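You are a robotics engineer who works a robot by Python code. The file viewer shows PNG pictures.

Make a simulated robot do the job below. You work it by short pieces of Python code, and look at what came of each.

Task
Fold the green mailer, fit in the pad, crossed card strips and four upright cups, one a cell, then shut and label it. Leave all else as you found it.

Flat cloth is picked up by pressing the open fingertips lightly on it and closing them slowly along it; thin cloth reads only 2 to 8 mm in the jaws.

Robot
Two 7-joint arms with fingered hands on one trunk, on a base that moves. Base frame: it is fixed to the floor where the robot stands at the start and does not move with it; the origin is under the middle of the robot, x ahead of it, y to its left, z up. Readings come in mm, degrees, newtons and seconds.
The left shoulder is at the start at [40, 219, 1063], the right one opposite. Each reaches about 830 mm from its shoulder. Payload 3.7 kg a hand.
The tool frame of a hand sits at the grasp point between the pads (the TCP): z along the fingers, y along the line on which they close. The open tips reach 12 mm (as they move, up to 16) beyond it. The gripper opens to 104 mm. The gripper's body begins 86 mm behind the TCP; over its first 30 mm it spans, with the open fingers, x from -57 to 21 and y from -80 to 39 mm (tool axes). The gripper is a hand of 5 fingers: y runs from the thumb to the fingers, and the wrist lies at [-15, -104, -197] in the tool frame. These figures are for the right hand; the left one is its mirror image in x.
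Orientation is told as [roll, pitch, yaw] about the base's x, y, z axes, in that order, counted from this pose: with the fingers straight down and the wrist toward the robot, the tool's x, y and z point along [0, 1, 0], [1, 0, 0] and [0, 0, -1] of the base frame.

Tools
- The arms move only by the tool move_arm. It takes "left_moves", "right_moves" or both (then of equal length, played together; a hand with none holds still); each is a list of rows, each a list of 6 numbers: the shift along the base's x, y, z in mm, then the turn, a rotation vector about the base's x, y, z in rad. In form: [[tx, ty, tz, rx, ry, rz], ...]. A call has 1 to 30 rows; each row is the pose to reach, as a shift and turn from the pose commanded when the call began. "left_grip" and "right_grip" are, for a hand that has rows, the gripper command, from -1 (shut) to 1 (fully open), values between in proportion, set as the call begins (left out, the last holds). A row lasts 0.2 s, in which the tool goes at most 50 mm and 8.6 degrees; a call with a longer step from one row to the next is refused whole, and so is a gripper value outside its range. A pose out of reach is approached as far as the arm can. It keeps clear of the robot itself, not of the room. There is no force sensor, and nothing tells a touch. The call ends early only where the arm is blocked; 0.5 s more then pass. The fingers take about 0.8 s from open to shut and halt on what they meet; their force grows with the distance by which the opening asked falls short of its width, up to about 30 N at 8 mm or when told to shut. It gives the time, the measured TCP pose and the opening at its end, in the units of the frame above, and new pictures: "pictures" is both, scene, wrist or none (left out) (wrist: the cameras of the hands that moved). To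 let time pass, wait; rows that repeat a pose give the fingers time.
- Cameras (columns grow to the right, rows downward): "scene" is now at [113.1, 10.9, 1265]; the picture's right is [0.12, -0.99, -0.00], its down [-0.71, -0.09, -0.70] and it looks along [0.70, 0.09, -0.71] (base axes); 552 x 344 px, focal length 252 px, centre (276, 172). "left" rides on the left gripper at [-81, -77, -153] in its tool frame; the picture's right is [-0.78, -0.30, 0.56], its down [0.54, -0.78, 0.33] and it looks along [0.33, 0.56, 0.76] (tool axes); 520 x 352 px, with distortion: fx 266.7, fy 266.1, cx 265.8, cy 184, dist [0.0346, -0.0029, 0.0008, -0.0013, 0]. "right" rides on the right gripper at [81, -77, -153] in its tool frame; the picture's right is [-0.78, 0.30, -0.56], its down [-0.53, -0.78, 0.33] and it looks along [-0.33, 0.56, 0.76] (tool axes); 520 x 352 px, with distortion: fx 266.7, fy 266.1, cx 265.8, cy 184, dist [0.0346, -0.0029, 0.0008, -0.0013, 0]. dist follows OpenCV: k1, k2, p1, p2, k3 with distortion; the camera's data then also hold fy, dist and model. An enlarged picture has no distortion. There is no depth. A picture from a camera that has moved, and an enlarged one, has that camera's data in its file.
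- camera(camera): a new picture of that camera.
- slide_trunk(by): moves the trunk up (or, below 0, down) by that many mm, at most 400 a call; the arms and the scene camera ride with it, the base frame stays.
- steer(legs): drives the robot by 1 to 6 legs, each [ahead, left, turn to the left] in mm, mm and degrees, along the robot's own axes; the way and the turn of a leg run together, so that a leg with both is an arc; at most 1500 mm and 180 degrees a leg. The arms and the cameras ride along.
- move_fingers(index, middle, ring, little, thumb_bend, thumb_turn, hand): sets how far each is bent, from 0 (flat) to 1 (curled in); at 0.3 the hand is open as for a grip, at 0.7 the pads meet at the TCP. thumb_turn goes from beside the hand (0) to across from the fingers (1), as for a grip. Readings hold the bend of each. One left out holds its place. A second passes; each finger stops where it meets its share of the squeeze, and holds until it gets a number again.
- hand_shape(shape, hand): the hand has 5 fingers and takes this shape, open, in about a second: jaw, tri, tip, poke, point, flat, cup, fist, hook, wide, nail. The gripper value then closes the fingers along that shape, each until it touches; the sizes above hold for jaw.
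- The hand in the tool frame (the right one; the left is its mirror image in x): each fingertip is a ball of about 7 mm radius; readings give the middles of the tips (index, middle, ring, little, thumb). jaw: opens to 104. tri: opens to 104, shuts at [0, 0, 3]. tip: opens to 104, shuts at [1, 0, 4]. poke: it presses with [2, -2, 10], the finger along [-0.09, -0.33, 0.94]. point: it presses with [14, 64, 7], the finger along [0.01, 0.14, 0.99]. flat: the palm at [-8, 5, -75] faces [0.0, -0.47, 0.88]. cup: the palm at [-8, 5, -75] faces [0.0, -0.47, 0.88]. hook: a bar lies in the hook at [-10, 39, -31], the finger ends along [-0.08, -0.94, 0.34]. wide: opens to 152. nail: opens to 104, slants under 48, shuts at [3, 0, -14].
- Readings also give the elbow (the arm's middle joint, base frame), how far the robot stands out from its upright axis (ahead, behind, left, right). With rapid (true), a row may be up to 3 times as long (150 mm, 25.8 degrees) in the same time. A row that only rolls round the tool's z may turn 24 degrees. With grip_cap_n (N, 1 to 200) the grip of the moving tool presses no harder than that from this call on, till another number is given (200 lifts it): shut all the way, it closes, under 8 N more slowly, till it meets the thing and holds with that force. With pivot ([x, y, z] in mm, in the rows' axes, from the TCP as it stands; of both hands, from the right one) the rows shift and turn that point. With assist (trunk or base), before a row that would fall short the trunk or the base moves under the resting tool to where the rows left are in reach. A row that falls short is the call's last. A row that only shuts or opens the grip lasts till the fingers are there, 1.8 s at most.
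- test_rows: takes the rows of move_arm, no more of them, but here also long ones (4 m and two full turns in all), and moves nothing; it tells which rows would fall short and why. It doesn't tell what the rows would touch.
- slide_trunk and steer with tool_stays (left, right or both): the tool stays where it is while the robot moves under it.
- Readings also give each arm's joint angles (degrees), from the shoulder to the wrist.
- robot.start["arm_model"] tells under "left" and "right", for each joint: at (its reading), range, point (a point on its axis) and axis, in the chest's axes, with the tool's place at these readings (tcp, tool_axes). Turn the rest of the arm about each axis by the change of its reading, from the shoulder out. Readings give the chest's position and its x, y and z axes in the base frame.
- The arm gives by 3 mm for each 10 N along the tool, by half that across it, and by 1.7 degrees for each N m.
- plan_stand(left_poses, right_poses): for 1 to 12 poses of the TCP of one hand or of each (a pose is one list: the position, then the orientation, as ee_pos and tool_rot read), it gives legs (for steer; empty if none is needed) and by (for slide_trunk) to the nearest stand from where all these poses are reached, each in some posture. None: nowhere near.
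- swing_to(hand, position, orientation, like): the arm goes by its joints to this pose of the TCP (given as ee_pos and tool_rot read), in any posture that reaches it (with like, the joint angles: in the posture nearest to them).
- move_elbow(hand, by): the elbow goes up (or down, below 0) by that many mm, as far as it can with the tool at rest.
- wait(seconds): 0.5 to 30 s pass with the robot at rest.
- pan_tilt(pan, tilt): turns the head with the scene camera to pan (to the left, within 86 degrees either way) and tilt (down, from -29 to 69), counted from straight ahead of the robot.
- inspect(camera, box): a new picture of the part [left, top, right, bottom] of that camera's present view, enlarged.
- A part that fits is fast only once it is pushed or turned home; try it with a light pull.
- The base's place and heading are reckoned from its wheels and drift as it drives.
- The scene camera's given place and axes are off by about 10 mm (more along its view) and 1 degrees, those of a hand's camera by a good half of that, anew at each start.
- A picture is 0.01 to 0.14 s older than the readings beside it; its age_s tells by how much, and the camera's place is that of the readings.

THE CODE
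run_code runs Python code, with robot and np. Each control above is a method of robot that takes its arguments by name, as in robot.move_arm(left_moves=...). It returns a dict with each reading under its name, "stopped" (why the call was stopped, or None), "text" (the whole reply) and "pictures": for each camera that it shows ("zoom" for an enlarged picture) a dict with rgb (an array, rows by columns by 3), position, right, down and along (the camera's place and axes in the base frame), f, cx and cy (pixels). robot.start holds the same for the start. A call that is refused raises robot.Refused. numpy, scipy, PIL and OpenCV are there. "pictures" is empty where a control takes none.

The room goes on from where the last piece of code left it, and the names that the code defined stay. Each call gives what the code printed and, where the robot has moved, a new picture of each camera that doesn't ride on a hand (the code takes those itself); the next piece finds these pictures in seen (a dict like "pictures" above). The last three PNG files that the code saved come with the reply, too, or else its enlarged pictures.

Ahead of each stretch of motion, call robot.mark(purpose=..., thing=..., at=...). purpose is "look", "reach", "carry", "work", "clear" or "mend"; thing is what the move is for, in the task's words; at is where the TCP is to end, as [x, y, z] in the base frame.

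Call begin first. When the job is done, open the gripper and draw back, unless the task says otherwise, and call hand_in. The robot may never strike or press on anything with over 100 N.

Request:
begin()

```text
The code runs in /workdir/runs/start0.
clock: 0.0
left_ee_pos: [485.8, 135.7, 923.9]
left_tool_rot: [0.0, 0.1, 0.0]
left_opening: 103.7
left_shape: jaw
left_bend: [0.3, 0.3, 0.3, 0.3, 0.3, 0.97]
left_fingertips: [[-5.8, 58.7, 3.3], [10.8, 59.2, 3.8], [27.9, 60.1, 0.1], [43.5, 57.0, -18.5], [-0.4, -59.7, 2.0]]
left_joint angles: [66.1, 33.9, -48.2, 117.3, 46.0, -107.4, 57.6]
left_elbow: [297.0, 382.0, 963.3]
right_ee_pos: [447.8, -208.8, 920.7]
right_tool_rot: [0.0, 0.1, 0.0]
right_opening: 103.8
right_shape: jaw
right_bend: [0.3, 0.3, 0.3, 0.3, 0.3, 0.97]
right_fingertips: [[6.2, 58.1, 3.0], [-10.6, 59.2, 4.1], [-27.9, 59.8, 0.3], [-43.1, 57.1, -19.1], [0.2, -59.3, 2.3]]
right_joint angles: [76.7, 57.2, -62.0, 127.2, 60.3, -92.1, 62.9]
right_elbow: [224.2, -474.3, 1027.3]
trunk travel left (down, up): [-300.0, 171.0]
robot x, y, heading: [-2.0, 0.2, -0.4]
stands out: [562.0, 398.0, 459.0, 548.0]
chest position: [1.1, -1.0, 1062.0]
chest axes: [[1.0, 0.0, -0.0016], [0.0, 1.0, 0.0005], [0.0016, -0.0005, 1.0]]
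head pan, tilt: [7.2, 45.2]
at 0 s; pictures: scene
```

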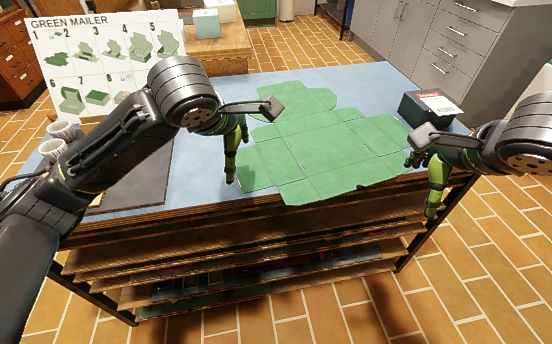

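```python
import json
print(robot.start.keys())
print(robot.start['text'])
print(robot.start['arm_model'])
from PIL import Image
def save(p,name,scale=1):
    im=Image.fromarray(np.asarray(p['rgb']).astype(np.uint8))
    if scale!=1: im=im.resize((int(im.width*scale),int(im.height*scale)),Image.LANCZOS)
    im.save(name)
r=robot.inspect(camera='scene',box=[20,0,200,125])
print(r['text'])
z=r['pictures']['zoom']
print({k:v for k,v in z.items() if k!='rgb'}, z['rgb'].shape)
save(z,'a.png')
r=robot.inspect(camera='scene',box=[220,60,440,220]); save(r['pictures']['zoom'],'b.png')
r=robot.inspect(camera='scene',box=[0,100,200,230]); save(r['pictures']['zoom'],'c.png')
```

```text
dict_keys(['stopped', 'text', 'clock', 'left_ee_pos', 'left_tool_rot', 'left_opening', 'left_shape', 'left_bend', 'left_fingertips', 'left_joint angles', 'left_elbow', 'right_ee_pos', 'right_tool_rot', 'right_opening', 'right_shape', 'right_bend', 'right_fingertips', 'right_joint angles', 'right_elbow', 'trunk travel left (down, up)', 'robot x, y, heading', 'stands out', 'chest position', 'chest axes', 'head pan, tilt', 'pictures', 'arm_model'])
clock: 0.0
left_ee_pos: [485.8, 135.7, 923.9]
left_tool_rot: [0.0, 0.1, 0.0]
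left_opening: 103.7
left_shape: jaw
left_bend: [0.3, 0.3, 0.3, 0.3, 0.3, 0.97]
left_fingertips: [[-5.8, 58.7, 3.3], [10.8, 59.2, 3.8], [27.9, 60.1, 0.1], [43.5, 57.0, -18.5], [-0.4, -59.7, 2.0]]
left_joint angles: [66.1, 33.9, -48.2, 117.3, 46.0, -107.4, 57.6]
left_elbow: [297.0, 382.0, 963.3]
right_ee_pos: [447.8, -208.8, 920.7]
right_tool_rot: [0.0, 0.1, 0.0]
right_opening: 103.8
right_shape: jaw
right_bend: [0.3, 0.3, 0.3, 0.3, 0.3, 0.97]
right_fingertips: [[6.2, 58.1, 3.0], [-10.6, 59.2, 4.1], [-27.9, 59.8, 0.3], [-43.1, 57.1, -19.1], [0.2, -59.3, 2.3]]
right_joint angles: [76.7, 57.2, -62.0, 127.2, 60.3, -92.1, 62.9]
right_elbow: [224.2, -474.3, 1027.3]
trunk travel left (down, up): [-300.0, 171.0]
robot x, y, heading: [-2.0, 0.2, -0.4]
stands out: [562.0, 398.0, 459.0, 548.0]
chest position: [1.1, -1.0, 1062.0]
chest axes: [[1.0, 0.0, -0.0016], [0.0, 1.0, 0.0005], [0.0016, -0.0005, 1.0]]
head pan, tilt: [7.2, 45.2]
{'left': {'at': [66.11, 33.85, -48.2, 117.33, 46.03, -107.36, 57.59], 'range': [[-66.0, 170.0], [-23.0, 147.0], [-147.0, 147.0], [2.0, 144.0], [-164.0, 164.0], [-115.0, 115.0], [-172.0, 172.0]], 'point': [[38.3, 151.1, 0.6], [38.3, 219.7, 0.5], [110.6, 272.6, -31.4], [292.3, 383.9, -97.0], [333.1, 312.7, -47.6], [378.4, 152.3, 61.3], [411.6, 152.3, 17.5]], 'axis': [[0.0, -1.0, 0.0005], [0.4034, 0.0004, 0.915], [-0.7599, -0.5569, 0.3353], [0.0389, -0.5539, -0.8317], [-0.2277, 0.8055, -0.5471], [-0.6732, -0.5362, -0.5093], [-0.6036, 0.0005, 0.7973]], 'slides': [False, False, False, False, False, False, False], 'tcp': [483.3, 137.2, -135.7], 'tool_axes': [[0.0001, 1.0, -0.0006], [1.0, -0.0001, 0.0022], [0.0022, -0.0006, -1.0]]}, 'right': {'at': [76.73, 57.23, -61.99, 127.24, 60.29, -92.11, 62.9], 'range': [[-66.0, 170.0], [-23.0, 147.0], [-147.0, 147.0], [2.0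, 144.0], [-164.0, 164.0], [-115.0, 115.0], [-172.0, 172.0]], 'point': [[38.3, -150.1, 0.7], [38.3, -218.6, 0.8], [88.4, -298.6, -11.0], [222.0, -475.8, -32.5], [272.5, -400.1, -2.5], [340.5, -223.0, 57.9], [373.7, -223.0, 14.0]], 'axis': [[0.0, -1.0, 0.0005], [-0.228, -0.0005, -0.9737], [0.527, -0.8409, -0.123], [-0.1832, -0.2538, 0.9497], [0.3416, 0.8894, 0.3036], [0.7098, -0.4559, 0.5369], [0.603, -0.0007, -0.7978]], 'slides': [False, False, False, False, False, False, False], 'tcp': [445.3, -208.1, -139.2], 'tool_axes': [[0.0007, 1.0, -0.0004], [1.0, -0.0007, 0.0015], [0.0015, -0.0004, -1.0]]}}
2.75 times; it has an f, cx and cy of its own
{'position': array([ 113.1,   10.9, 1265. ]), 'right': array([ 1.249e-01, -9.922e-01, -7.000e-04]), 'down': array([-0.7053, -0.0883, -0.7033]), 'along': array([ 0.6978,  0.0884, -0.7108]), 'f': 692.6, 'cx': 732.8, 'cy': 473.3, 'age_s': 0.024} (344, 552, 3)
at 0 s; pictures: a.png, b.png, c.png
```

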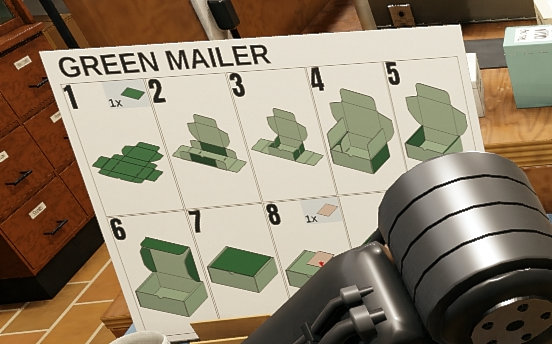

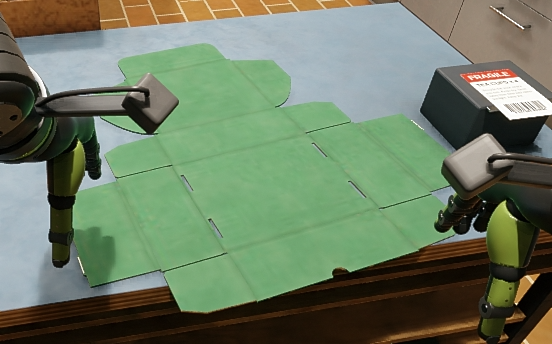

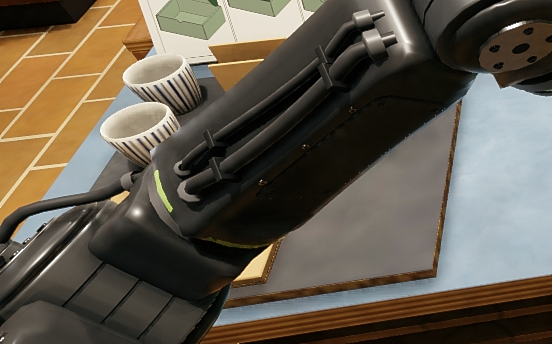

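```python
r=robot.inspect(camera='scene',box=[30,20,115,73]); save(r['pictures']['zoom'],'a.png',2); print(r['text'])
r=robot.inspect(camera='scene',box=[105,10,190,63]); save(r['pictures']['zoom'],'b.png',2)
r=robot.inspect(camera='scene',box=[45,68,135,124]); save(r['pictures']['zoom'],'c.png',2)
```

```text
6.49 times; it has an f, cx and cy of its own
at 0 s; pictures: a.png, b.png, c.png
```

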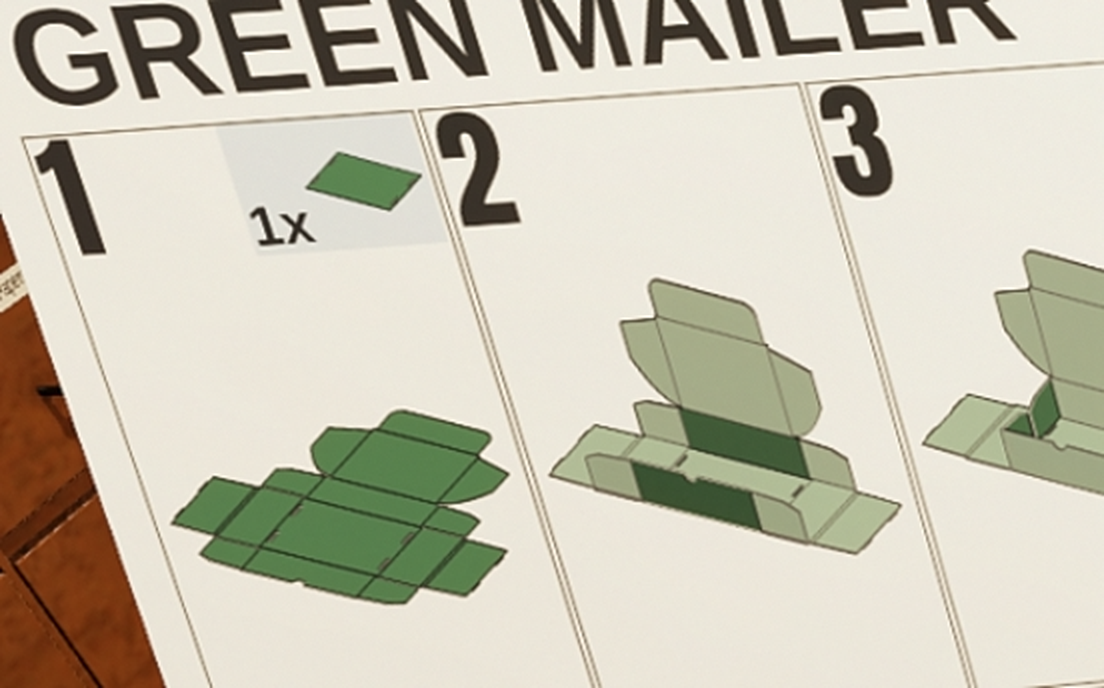

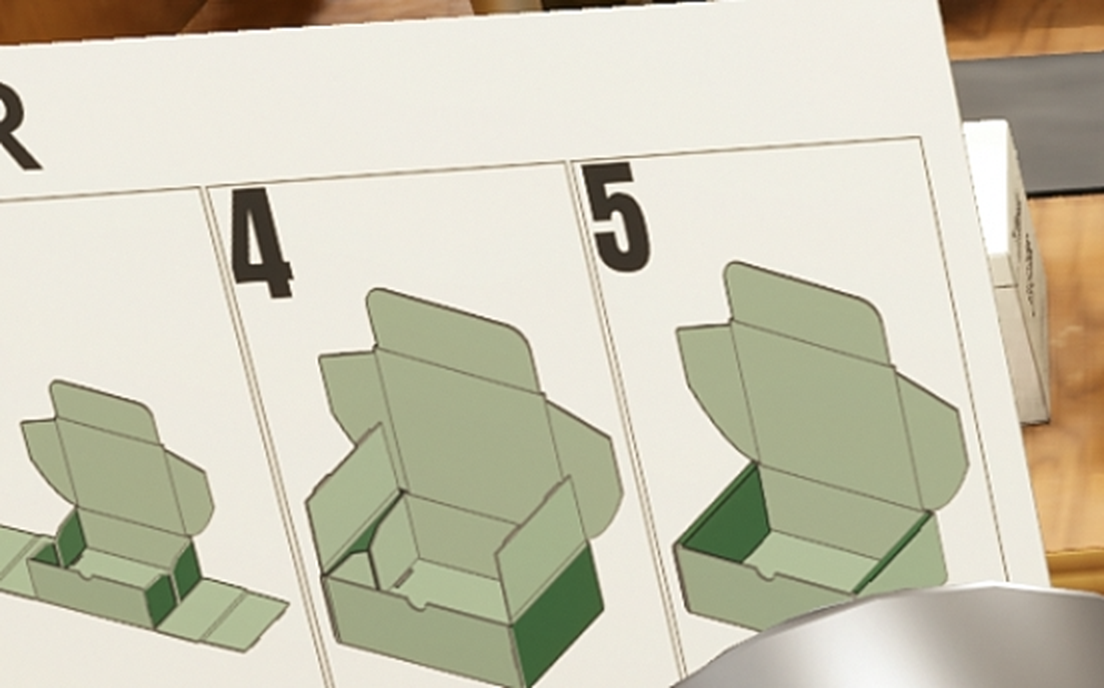

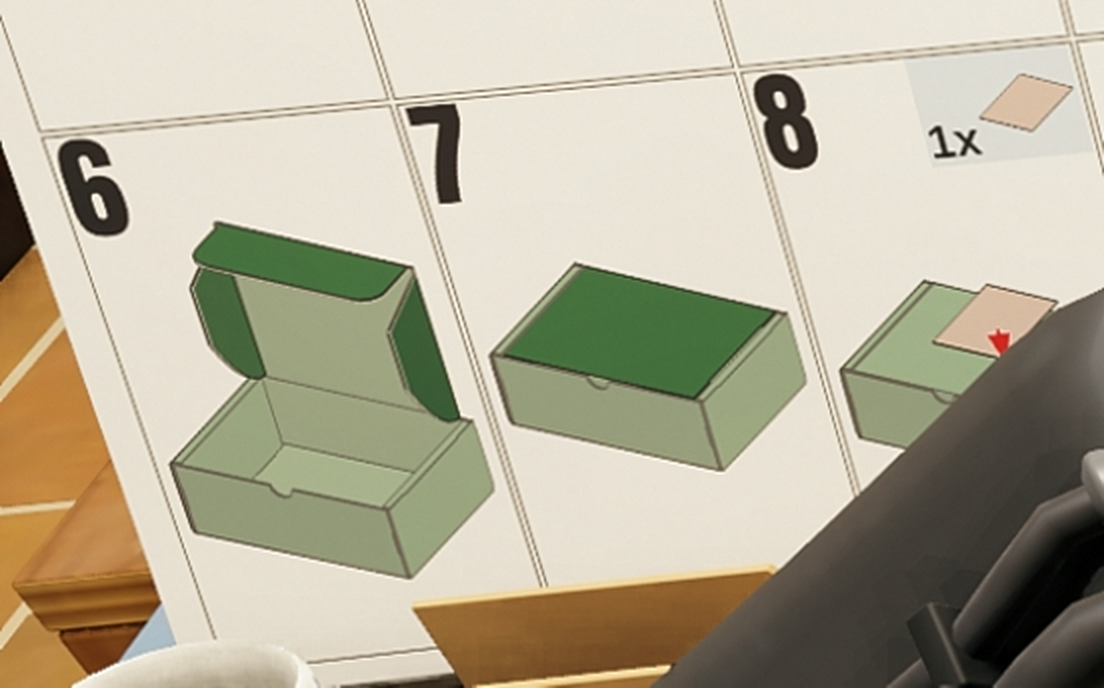

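```python
r=robot.camera(camera='left'); L0=r['pictures']['left']; save(L0,'a.png',2); print({k:v for k,v in L0.items() if k!='rgb'})
r=robot.camera(camera='right'); R0=r['pictures']['right']; save(R0,'b.png',2); print({k:v for k,v in R0.items() if k!='rgb'})
r=robot.camera(camera='scene'); S0=r['pictures']['scene']; save(S0,'c.png',2); print({k:v for k,v in S0.items() if k!='rgb'})
```

```text
{'position': array([ 409.1,   55.8, 1078.7]), 'right': array([-0.2962, -0.7772, -0.5552]), 'down': array([-0.7773,  0.5339, -0.3327]), 'along': array([ 0.555 ,  0.333 , -0.7623]), 'f': 266.7, 'cx': 265.8, 'cy': 184.0, 'fy': 266.1, 'dist': array([ 0.0346, -0.0029,  0.0008, -0.0013,  0.    ]), 'model': 'radial', 'age_s': 0.024}
{'position': array([ 372.4, -127.1, 1073. ]), 'right': array([ 0.2961, -0.7765,  0.5563]), 'down': array([-0.7784, -0.5337, -0.3306]), 'along': array([ 0.5536, -0.335 , -0.7624]), 'f': 266.7, 'cx': 265.8, 'cy': 184.0, 'fy': 266.1, 'dist': array([ 0.0346, -0.0029,  0.0008, -0.0013,  0.    ]), 'model': 'radial', 'age_s': 0.037}
{'position': array([ 113.1,   10.9, 1265. ]), 'right': array([ 1.249e-01, -9.922e-01, -7.000e-04]), 'down': array([-0.7053, -0.0883, -0.7033]), 'along': array([ 0.6978,  0.0884, -0.7108]), 'f': 251.7, 'cx': 276.0, 'cy': 172.0, 'age_s': 0.024}
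at 0 s; pictures: a.png, b.png, c.png
```

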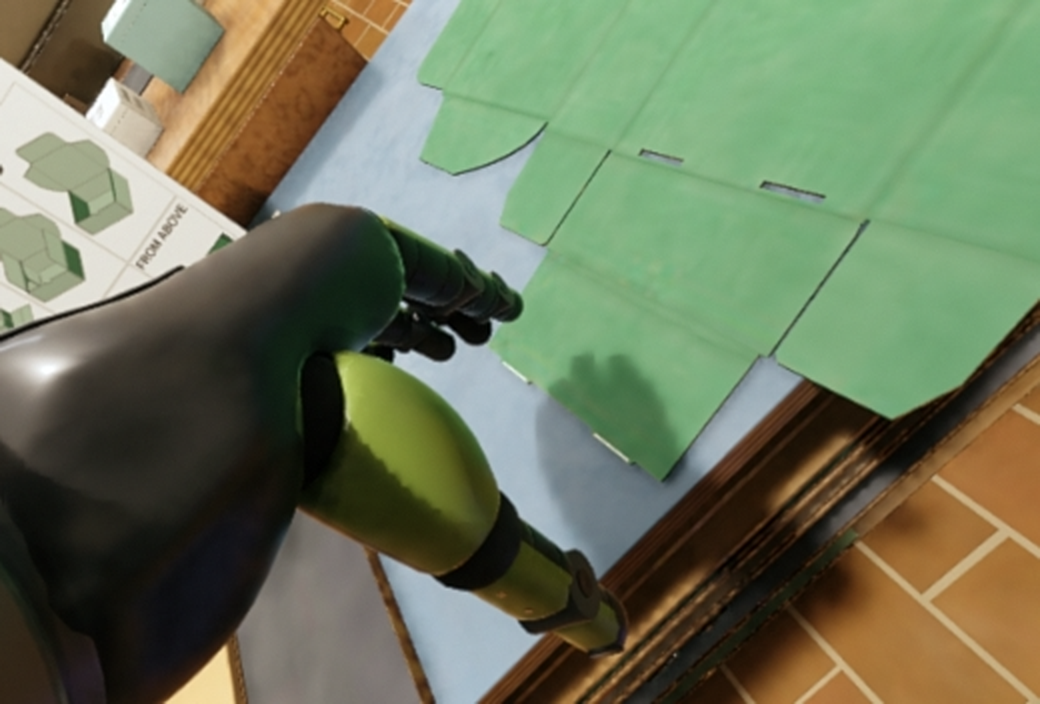

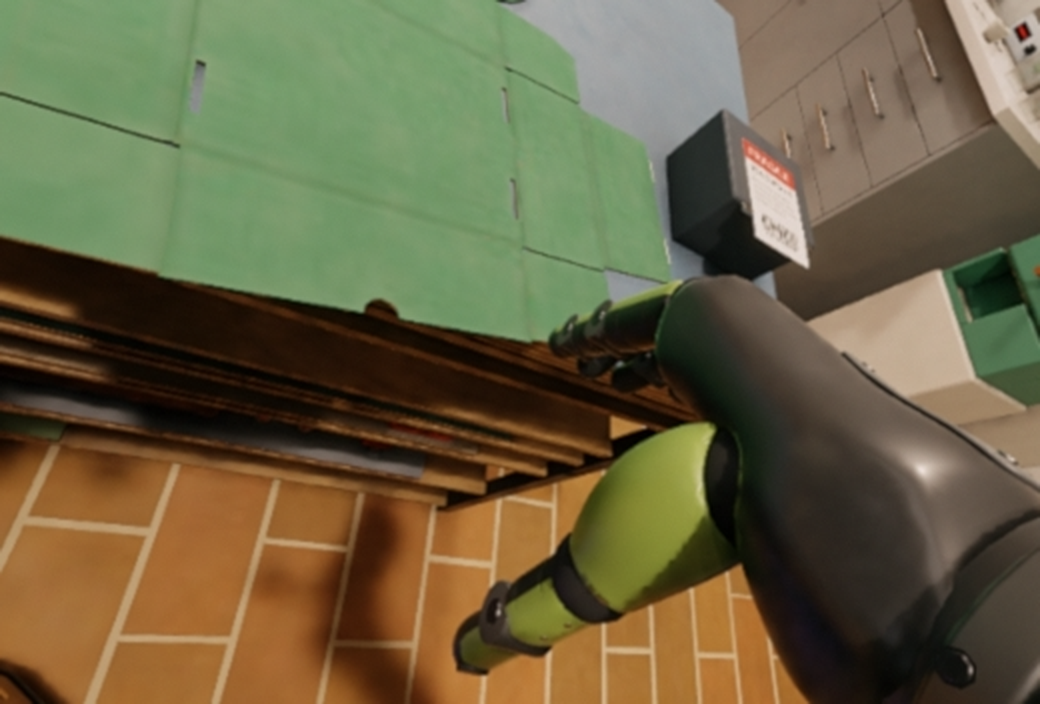

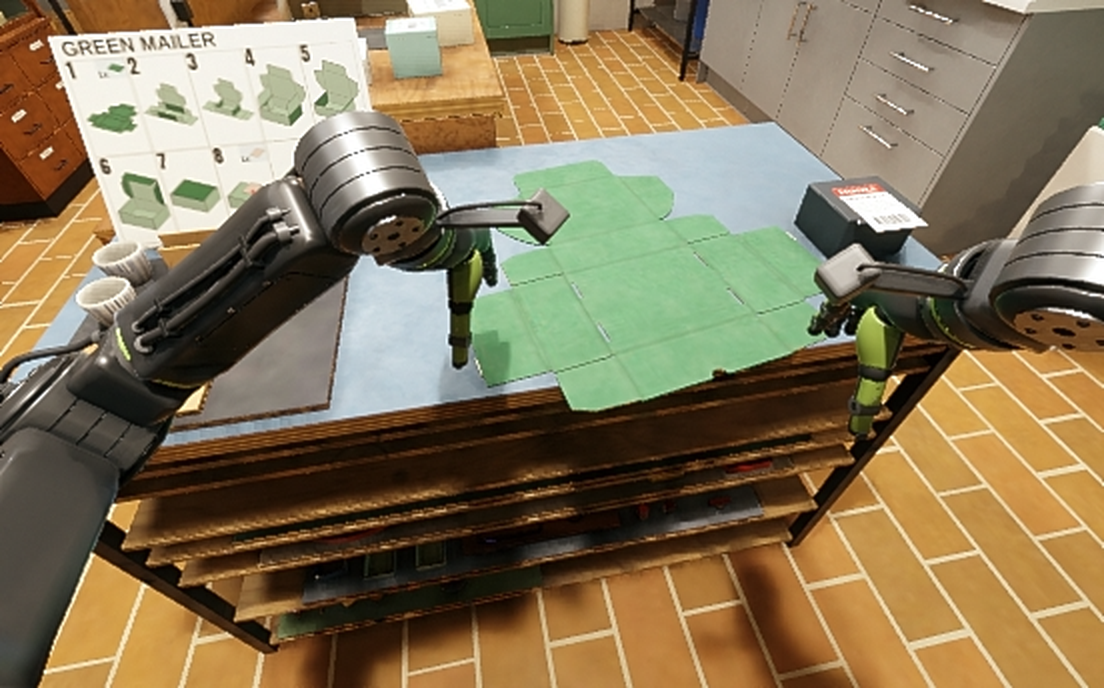

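```python
import cv2
from scipy.spatial.transform import Rotation as Rot
np.set_printoptions(precision=2,suppress=True,linewidth=150)
def Kof(p):
    return np.array([[p['f'],0,p['cx']],[0,p.get('fy',p['f']),p['cy']],[0,0,1.]])
def ray(p,u,v):
    if p.get('dist') is not None:
        xy=cv2.undistortPoints(np.array([[[u,v]]],float),Kof(p),np.array(p['dist'],float))[0,0]
    else:
        xy=[(u-p['cx'])/p['f'],(v-p['cy'])/p.get('fy',p['f'])]
    d=xy[0]*np.array(p['right'])+xy[1]*np.array(p['down'])+np.array(p['along'])
    return np.array(p['position'],float),d/np.linalg.norm(d)
def onz(p,u,v,z):
    o,d=ray(p,u,v); return o+d*(z-o[2])/d[2]
def tri(*obs):
    A=np.zeros((3,3));b=np.zeros(3);rs=[]
    for p,u,v in obs:
        o,d=ray(p,u,v);M=np.eye(3)-np.outer(d,d);A+=M;b+=M@o;rs.append((o,M))
    X=np.linalg.solve(A,b)
    return X,[round(float(np.linalg.norm(M@(X-o))),1) for o,M in rs]
def proj(p,X):
    X=np.atleast_2d(X).astype(float)-np.array(p['position'])
    c=np.stack([X@np.array(p['right']),X@np.array(p['down']),X@np.array(p['along'])],-1)
    x=c[...,0]/c[...,2];y=c[...,1]/c[...,2]
    if p.get('dist') is not None:
        k1,k2,p1,p2,k3=p['dist'];r2=x*x+y*y;r2=np.minimum(r2,4);g=1+k1*r2+k2*r2*r2+k3*r2**3
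        x,y=x*g+2*p1*x*y+p2*(r2+2*x*x),y*g+p1*(r2+2*y*y)+2*p2*x*y
    uv=np.stack([x*p['f']+p['cx'],y*p.get('fy',p['f'])+p['cy']],-1)
    uv[c[...,2]<=1]=-1e4
    return uv
print(tri((L0,825/2,197/2),(R0,195/2,113/2),(S0,609/2,342/2)))
print(tri((L0,763/2,183/2),(R0,202/2,62/2),(S0,598/2,323/2)))
print(tri((L0,866/2,221/2),(R0,178/2,146/2),(S0,612/2,356/2)))
print(tri((R0,380/2,300/2),(S0,719/2,370/2)))
print(tri((R0,508/2,68/2),(S0,687/2,243/2)))
print(tri((L0,663/2,480/2),(S0,488/2,388/2)))
print(tri((L0,894/2,418/2),(S0,573/2,411/2)))
```

```text
(array([587.25, -11.97, 800.5 ]), [9.2, 3.1, 8.2])
(array([619.51,   4.64, 801.04]), [8.5, 3.7, 7.6])
(array([563.97, -17.58, 798.49]), [8.7, 2.6, 8.6])
(array([ 548.83, -141.51,  801.28]), [0.3, 0.3])
(array([ 877.71, -129.1 ,  763.46]), [2.0, 2.0])
(array([511.78, 140.68, 767.91]), [3.3, 3.3])
(array([478.62,  26.46, 785.68]), [5.9, 5.9])
at 0 s; pictures: none, as the robot has not moved
```

```python
def zoom(cam,box,name=None,scale=2):
    r=robot.inspect(camera=cam,box=[int(b) for b in box]); z=r['pictures']['zoom']
    if name: save(z,name,scale)
    return z
Zs1=zoom('scene',[230,125,340,210],'a.png')
Zs2=zoom('scene',[320,100,430,190],'b.png')
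Zs3=zoom('scene',[245,70,365,145],'c.png')
for z in (Zs1,Zs2,Zs3): print({k:v for k,v in z.items() if k!='rgb'},z['rgb'].shape)
```

```text
{'position': array([ 113.1,   10.9, 1265. ]), 'right': array([ 0.12, -0.99, -0.  ]), 'down': array([-0.71, -0.09, -0.7 ]), 'along': array([ 0.7 ,  0.09, -0.71]), 'f': 1018.5, 'cx': 239.6, 'cy': 190.2, 'age_s': 0.024} (344, 552, 3)
{'position': array([ 113.1,   10.9, 1265. ]), 'right': array([ 0.12, -0.99, -0.  ]), 'down': array([-0.71, -0.09, -0.7 ]), 'along': array([ 0.7 ,  0.09, -0.71]), 'f': 961.9, 'cx': -102.4, 'cy': 275.2, 'age_s': 0.024} (344, 552, 3)
{'position': array([ 113.1,   10.9, 1265. ]), 'right': array([ 0.12, -0.99, -0.  ]), 'down': array([-0.71, -0.09, -0.7 ]), 'along': array([ 0.7 ,  0.09, -0.71]), 'f': 1154.3, 'cx': 143.0, 'cy': 467.8, 'age_s': 0.024} (344, 552, 3)
at 0 s; pictures: a.png, b.png, c.png
```

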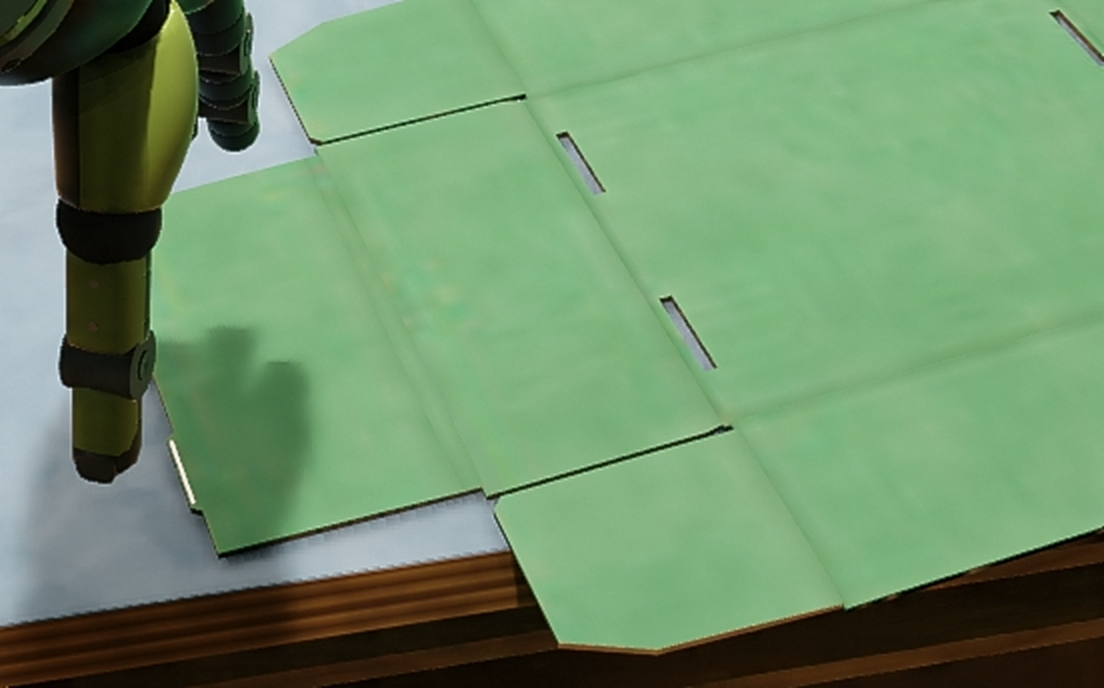

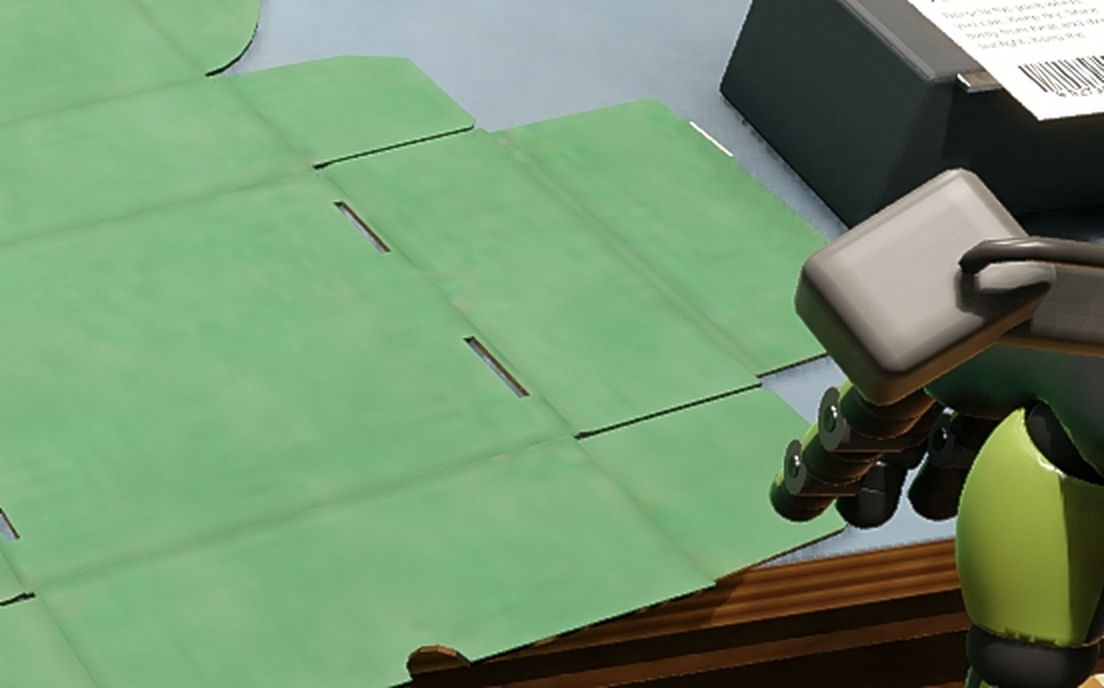

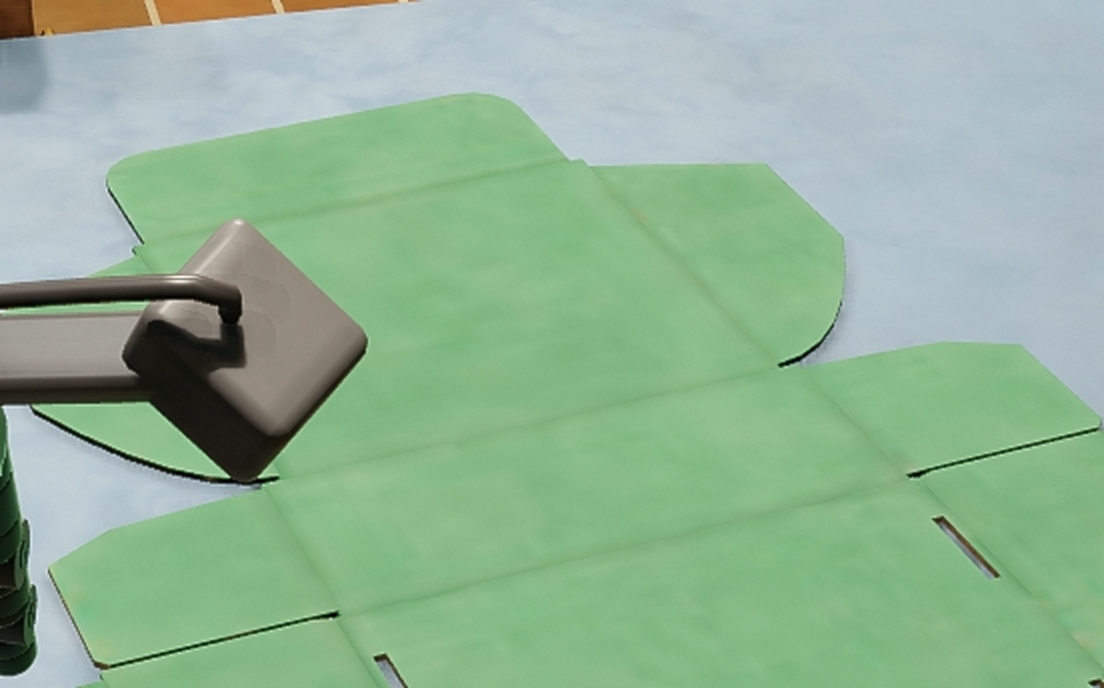

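```python
Zl1=zoom('left',[250,50,470,250],'a.png')
Zr1=zoom('right',[60,0,340,180],'b.png')
Zl2=zoom('left',[0,30,140,180],'c.png')
for z in (Zl1,Zr1,Zl2): print({k:v for k,v in z.items() if k!='rgb'},z['rgb'].shape)
```

```text
{'position': array([ 409.1,   55.8, 1078.7]), 'right': array([-0.3 , -0.78, -0.56]), 'down': array([-0.78,  0.53, -0.33]), 'along': array([ 0.56,  0.33, -0.76]), 'f': 472.5, 'cx': 95.9, 'cy': 236.1, 'age_s': 0.024} (353, 520, 3)
{'position': array([ 372.4, -127.1, 1073. ]), 'right': array([ 0.3 , -0.78,  0.56]), 'down': array([-0.78, -0.53, -0.33]), 'along': array([ 0.55, -0.34, -0.76]), 'f': 503.3, 'cx': 380.0, 'cy': 343.7, 'age_s': 0.037} (353, 520, 3)
{'position': array([ 409.1,   55.8, 1078.7]), 'right': array([-0.3 , -0.78, -0.56]), 'down': array([-0.78,  0.53, -0.33]), 'along': array([ 0.56,  0.33, -0.76]), 'f': 637.9, 'cx': 641.6, 'cy': 362.7, 'age_s': 0.024} (353, 520, 3)
at 0 s; pictures: a.png, b.png, c.png
```

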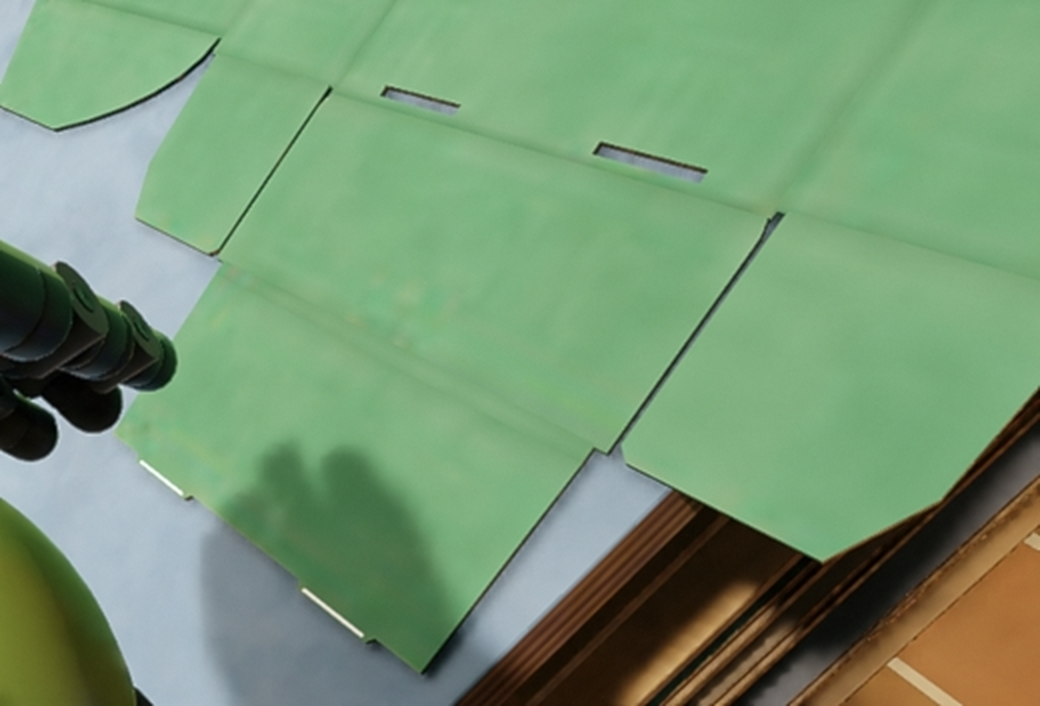

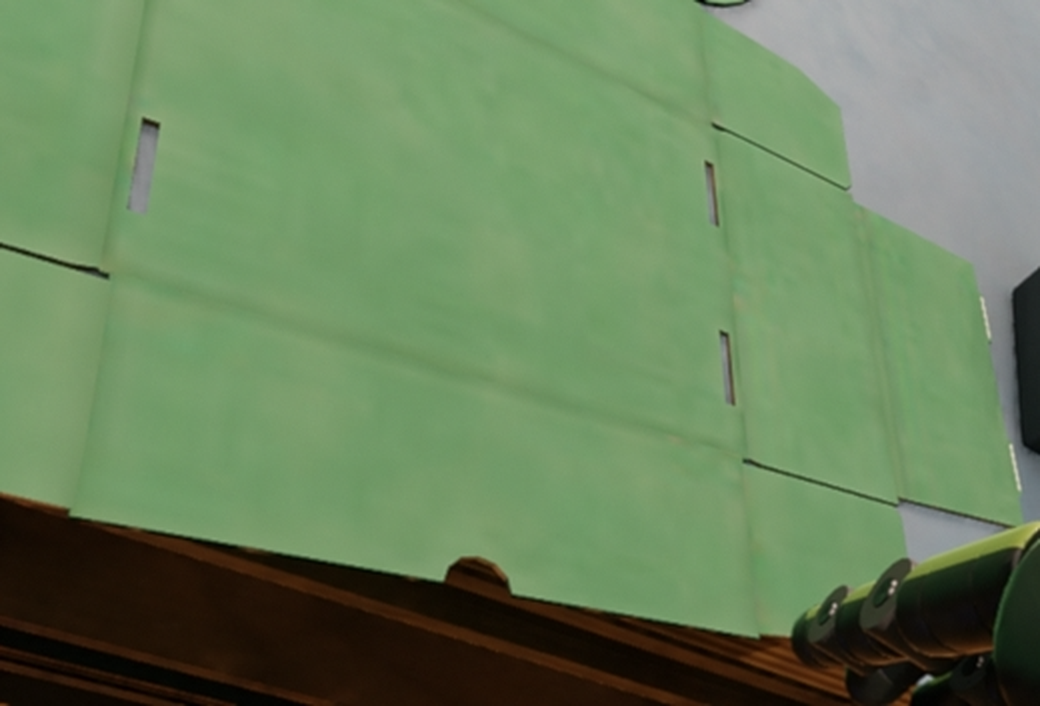

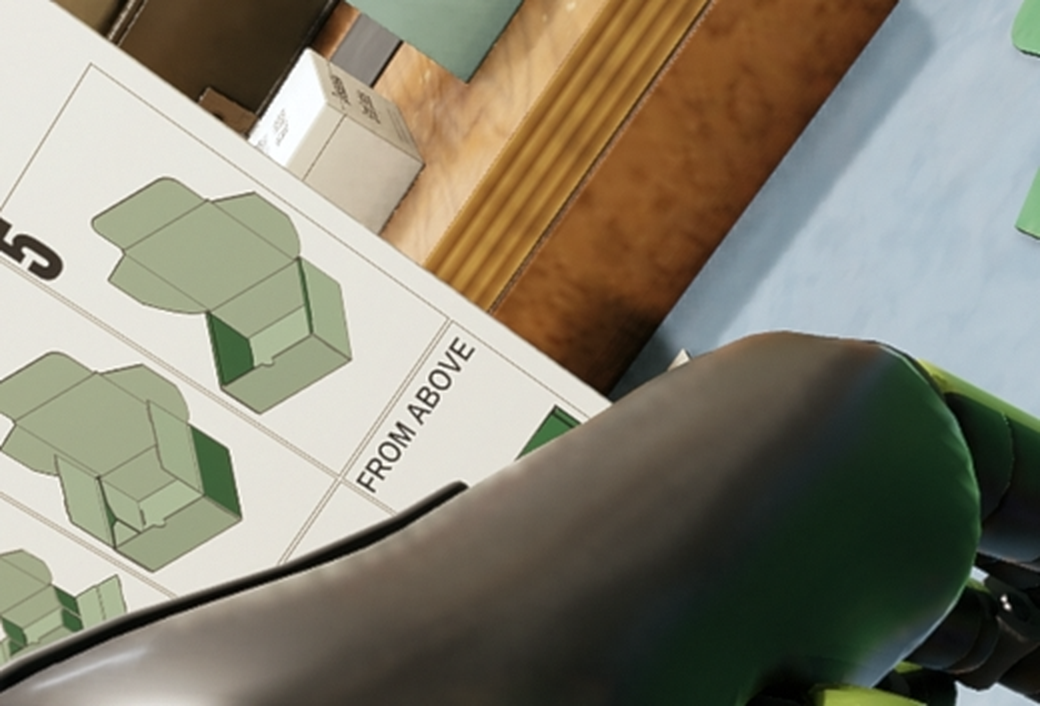

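```python
from scipy.optimize import least_squares
R0tool=np.array([[0,1,0],[1,0,0],[0,0,-1.]]).T
def Rtool(rpy): return Rot.from_euler('xyz',rpy,degrees=True).as_matrix()@R0tool
st=robot.start
def tipw(st,h,i): return np.array(st[h+'_ee_pos'])+Rtool(st[h+'_tool_rot'])@np.array(st[h+'_fingertips'][i])
def corr(p,c):
    # c: 3 shift in cam axes, 3 rot (deg) in cam axes
    A=np.array([p['right'],p['down'],p['along']],float).T
    U,_,Vt=np.linalg.svd(A);A=U@Vt
    q=dict(p);q['position']=np.array(p['position'])+A@c[:3]
    B=A@Rot.from_rotvec(np.radians(c[3:])).as_matrix()
    q['right'],q['down'],q['along']=B.T
    return q
obs=[]
def add(cam,p,d,s=2):
    for k,(u,v) in d.items(): obs.append((cam,p,k,u/s,v/s))
add('scene',Zs1,dict(FLc=(730,428),BLc=(525,97),LFs=(688,333),LBs=(581,162),LIf=(218,554),LFe1=(559,644),LFe2=(657,651),LOf=(487,497),LBe=(271,56),FWl=(846,607)))
add('scene',Zs2,dict(BRc=(315,167),FRc=(577,437),RBs=(362,226),RFs=(496,367),FWr=(716,583),RIb=(655,98),RBe=(408,58),ROb=(474,127),ROf=(762,385),Nl=(411,681),Nr=(471,661)))
add('left',Zl1,dict(FLc=(781,212),BLc=(330,88),LFs=(650,162),LBs=(421,100),LIf=(423,671),LFe1=(820,561),LFe2=(940,503),LOf=(608,453),LBe=(136,217)))
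add('right',Zr1,dict(FLc=(108,275),LFs=(143,166),FWl=(69,516),BRc=(713,125),FRc=(744,461),RBs=(712,193),RFs=(727,368),FWr=(759,637),RIb=(973,264),RBe=(841,106),ROb=(850,189),ROf=(897,504),Nl=(445,581),Nr=(511,595)))
known=[('scene',Zs1,tipw(st,'left',4),106/2,455/2),('scene',Zs2,tipw(st,'right',0),800/2,492/2),('scene',S0,tipw(st,'right',4),861/2,425/2),
       ('left',Zl1,tipw(st,'left',0),147/2,361/2),('left',L0,tipw(st,'left',4),600/2,628/2),('right',Zr1,tipw(st,'right',0),822/2,638/2),('right',R0,tipw(st,'right',4),480/2,648/2)]
for c,p,X,u,v in known: print(c,proj(p,X)*2,u*2,v*2)
names=sorted({o[2] for o in obs}); cams=['scene','left','right']
flat={'FLc','BLc','FRc','BRc','LFs','LBs','RFs','RBs'}
def res(x):
    C={c:x[6*i:6*i+6] for i,c in enumerate(cams)}; z0=x[18]; P={n:x[19+3*i:22+3*i] for i,n in enumerate(names)}
    r=[]
    for c,p,k,u,v in obs: r+=list((proj(corr(p,C[c]),P[k])[0]-[u,v])/1.0)
    for c,p,X,u,v in known: r+=list((proj(corr(p,C[c]),X)[0]-[u,v])/(p['f']/250*1.2))
    for c in cams:
        s=1 if c=='scene' else .6
        r+=list(C[c][:3]/(np.array([6,6,9])*s))+list(C[c][3:]/(.7*s))
    for n in names: r.append((P[n][2]-z0)/(0.3 if n in flat else 5))
    return np.array(r)
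x0=np.zeros(19+3*len(names));x0[18]=790
for i,n in enumerate(names):
    o=[o for o in obs if o[2]==n][0];x0[19+3*i:22+3*i]=onz(o[1],o[3],o[4],790)
s=least_squares(res,x0);x=s.x
cov=np.linalg.inv(s.jac.T@s.jac)
print(s.cost,x[:18].reshape(3,6),x[18],np.sqrt(np.diag(cov))[:22])
for i,n in enumerate(names): print(n,x[19+3*i:22+3*i])
CAL={c:x[6*i:6*i+6] for i,c in enumerate(cams)}
for c,p,X,u,v in known: print(c,proj(corr(p,CAL[c]),X)*2,u*2,v*2)
```

```text
scene [[117.19 421.24]] 106.0 455.0
scene [[795.65 497.31]] 800.0 492.0
scene [[855.23 426.69]] 861.0 425.0
left [[149.53 416.27]] 147.0 361.0
left [[601.39 649.74]] 600.0 628.0
right [[814.12 630.79]] 822.0 638.0
right [[468.72 654.83]] 480.0 648.0
14.975008761359746 [[ 1.4  -4.62  7.6  -0.28  0.08  0.84]
 [ 1.63  9.26  8.42 -0.39 -0.33 -0.27]
 [-1.84 -1.76 -6.31 -0.12 -0.14  0.17]] 799.8791711452616 [2.42 2.51 2.14 0.25 0.23 0.2  1.1  1.3  1.47 0.3  0.31 0.22 1.07 1.25 1.52 0.25 0.27 0.2  2.72 3.31 1.4  2.74]
BLc [719.19  66.83 799.87]
BRc [ 816.36 -123.29  799.88]
FLc [560.46 -13.67 799.85]
FRc [ 656.7  -203.15  799.88]
FWl [492.94 -48.22 799.33]
FWr [ 588.27 -236.35  800.18]
LBe [732.57 164.28 800.94]
LBs [683.05  42.97 799.89]
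LFe1 [472.53  32.79 797.68]
LFe2 [472.     5.05 798.94]
LFs [600.24   1.63 799.92]
LIf [494.22 135.4  798.44]
LOf [524.68  58.99 798.5 ]
Nl [ 537.5  -133.32  797.36]
Nr [ 544.64 -152.07  800.58]
RBe [ 904.02 -169.93  801.63]
RBs [ 776.57 -138.86  799.88]
RFs [ 693.06 -180.1   799.88]
RIb [ 884.06 -273.35  799.89]
ROb [ 855.51 -193.43  799.05]
ROf [ 692.75 -274.46  800.11]
scene [[103.34 437.79]] 106.0 455.0
scene [[801.71 490.51]] 800.0 492.0
scene [[859.19 426.82]] 861.0 425.0
left [[146.48 366.12]] 147.0 361.0
left [[601.05 627.63]] 600.0 628.0
right [[823.19 637.97]] 822.0 638.0
right [[479.65 647.89]] 480.0 648.0
at 0 s; pictures: none, as the robot has not moved
```

```python
from PIL import ImageDraw
def ortho(ps,z,xr,yr,res=1.0,frame=None,grid=50,name=None):
    # image up = +x of frame, left = +y
    xs=np.arange(xr[1],xr[0],-res);ys=np.arange(yr[1],yr[0],-res)
    Xg,Yg=np.meshgrid(xs,ys,indexing='ij')
    P=np.stack([Xg.ravel(),Yg.ravel(),np.full(Xg.size,z)],-1)
    if frame is not None: P=frame(P)
    out=np.zeros(Xg.shape+(3,),np.uint8)
    for p in ps:
        uv=proj(p,P).reshape(Xg.shape+(2,)).astype(np.float32)
        h,w=p['rgb'].shape[:2]
        m=(uv[...,0]>1)&(uv[...,0]<w-1)&(uv[...,1]>1)&(uv[...,1]<h-1)
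        im=cv2.remap(np.asarray(p['rgb']).astype(np.uint8),uv[...,0]-.5,uv[...,1]-.5,cv2.INTER_CUBIC)
        out[m]=im[m]
    im=Image.fromarray(out);d=ImageDraw.Draw(im,'RGBA')
    if grid:
        for X in np.arange(np.ceil(xr[0]/grid)*grid,xr[1],grid):
            v=(xr[1]-X)/res;d.line([(0,v),(im.width,v)],fill=(255,0,0,70));d.text((2,v),str(int(X)),fill=(255,255,0))
        for Y in np.arange(np.ceil(yr[0]/grid)*grid,yr[1],grid):
            u=(yr[1]-Y)/res;d.line([(u,0),(u,im.height)],fill=(255,0,0,70));d.text((u+2,2),str(int(Y)),fill=(255,255,0))
    if name: im.save(name)
    return im
cs=lambda p:corr(p,CAL['scene'])
ortho([cs(S0),cs(Zs1),cs(Zs2),cs(Zs3)],799,(250,1400),(-700,900),1.3,grid=100,name='a.png')
```

```text
at 0 s; pictures: a.png
```

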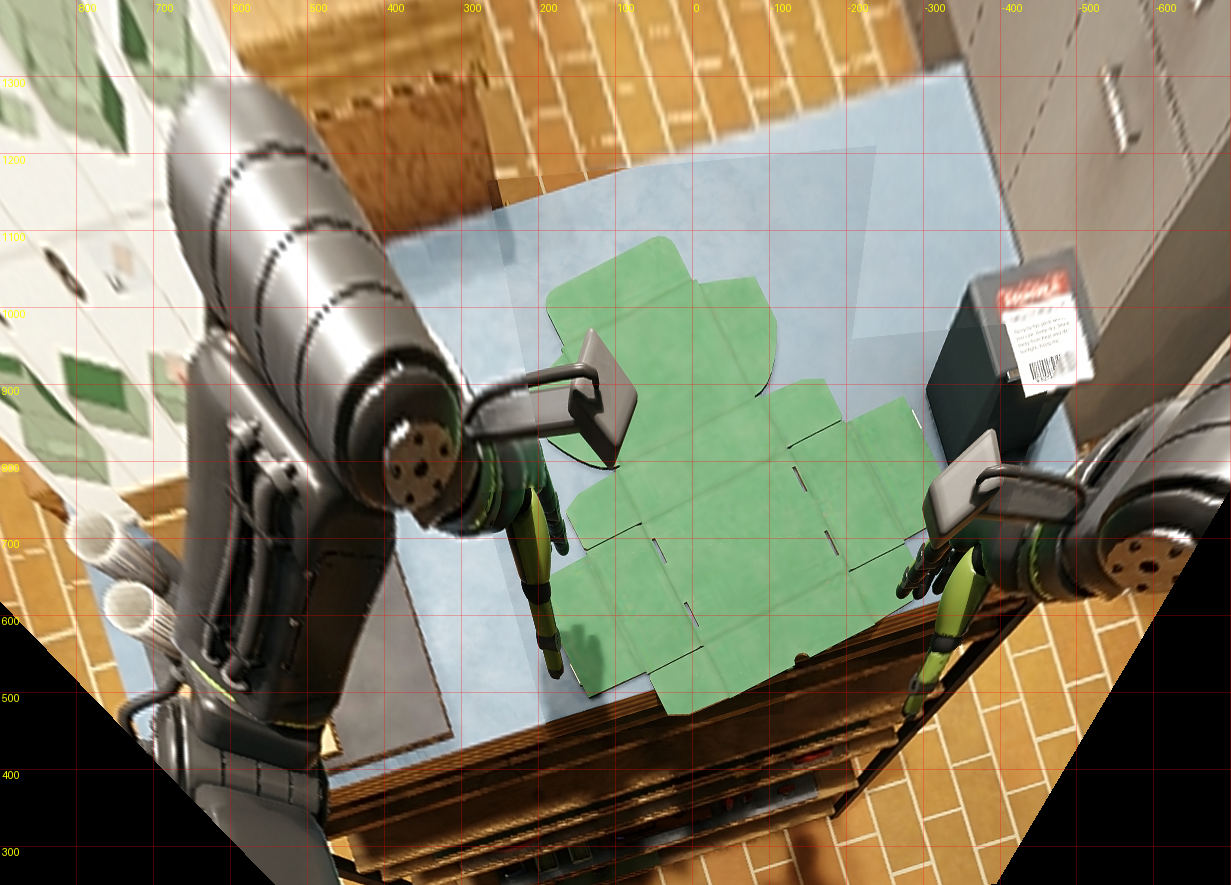

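```python
PT={n:x[19+3*i:22+3*i] for i,n in enumerate(names)}
c0=(PT['FLc']+PT['FRc']+PT['BLc']+PT['BRc'])/4
ua=(PT['BLc']+PT['BRc']-PT['FLc']-PT['FRc']);va=(PT['BLc']+PT['FLc']-PT['BRc']-PT['FRc'])
th=(np.arctan2(ua[1],ua[0])+np.arctan2(-va[0],va[1]))/2
print(c0,np.degrees(th))
class Fr:
    def __init__(s,o,th):
        s.o=np.array(o,float);s.th=th;s.R=Rot.from_euler('z',th).as_matrix()
    def __call__(s,P): return np.asarray(P,float)@s.R.T+s.o
    def inv(s,P): return (np.asarray(P,float)-s.o)@s.R
B=Fr(c0,th)
for n in names: print(n,B.inv(PT[n]))
ortho([cs(S0),corr(Zl1,CAL['left']),cs(Zs3),cs(Zs1),cs(Zs2)],0,(-230,450),(-380,330),0.65,frame=B,grid=50,name='a.png')
ortho([corr(L0,CAL['left'])],0,(-230,450),(-100,450),0.65,frame=B,grid=50,name='b.png')
```

```text
[688.18 -68.32 799.87] 26.866483053228027
BLc [ 88.74 106.55   0.  ]
BRc [  89.5  -106.96    0.  ]
FLc [-89.24 106.47  -0.02]
FRc [ -89.01 -106.05    0.01]
FWl [-165.08  106.16   -0.55]
FWr [-165.05 -104.74    0.31]
LBe [144.72 187.43   1.07]
LBs [ 45.72 101.6    0.02]
LFe1 [-146.67  187.65   -2.19]
LFe2 [-159.68  163.15   -0.93]
LFs [-46.83 102.14   0.05]
LIf [-80.96 269.39  -1.43]
LOf [-88.32 187.46  -1.37]
Nl [-163.79   10.12   -2.52]
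Nr [-165.89   -9.84    0.71]
RBe [ 146.63 -188.19    1.76]
RBs [  46.97 -102.87    0.01]
RFs [ -46.15 -101.92    0.01]
RIb [  82.08 -271.42    0.02]
ROb [  92.73 -187.23   -0.82]
ROf [ -89.08 -185.95    0.24]
at 0 s; pictures: a.png, b.png
```

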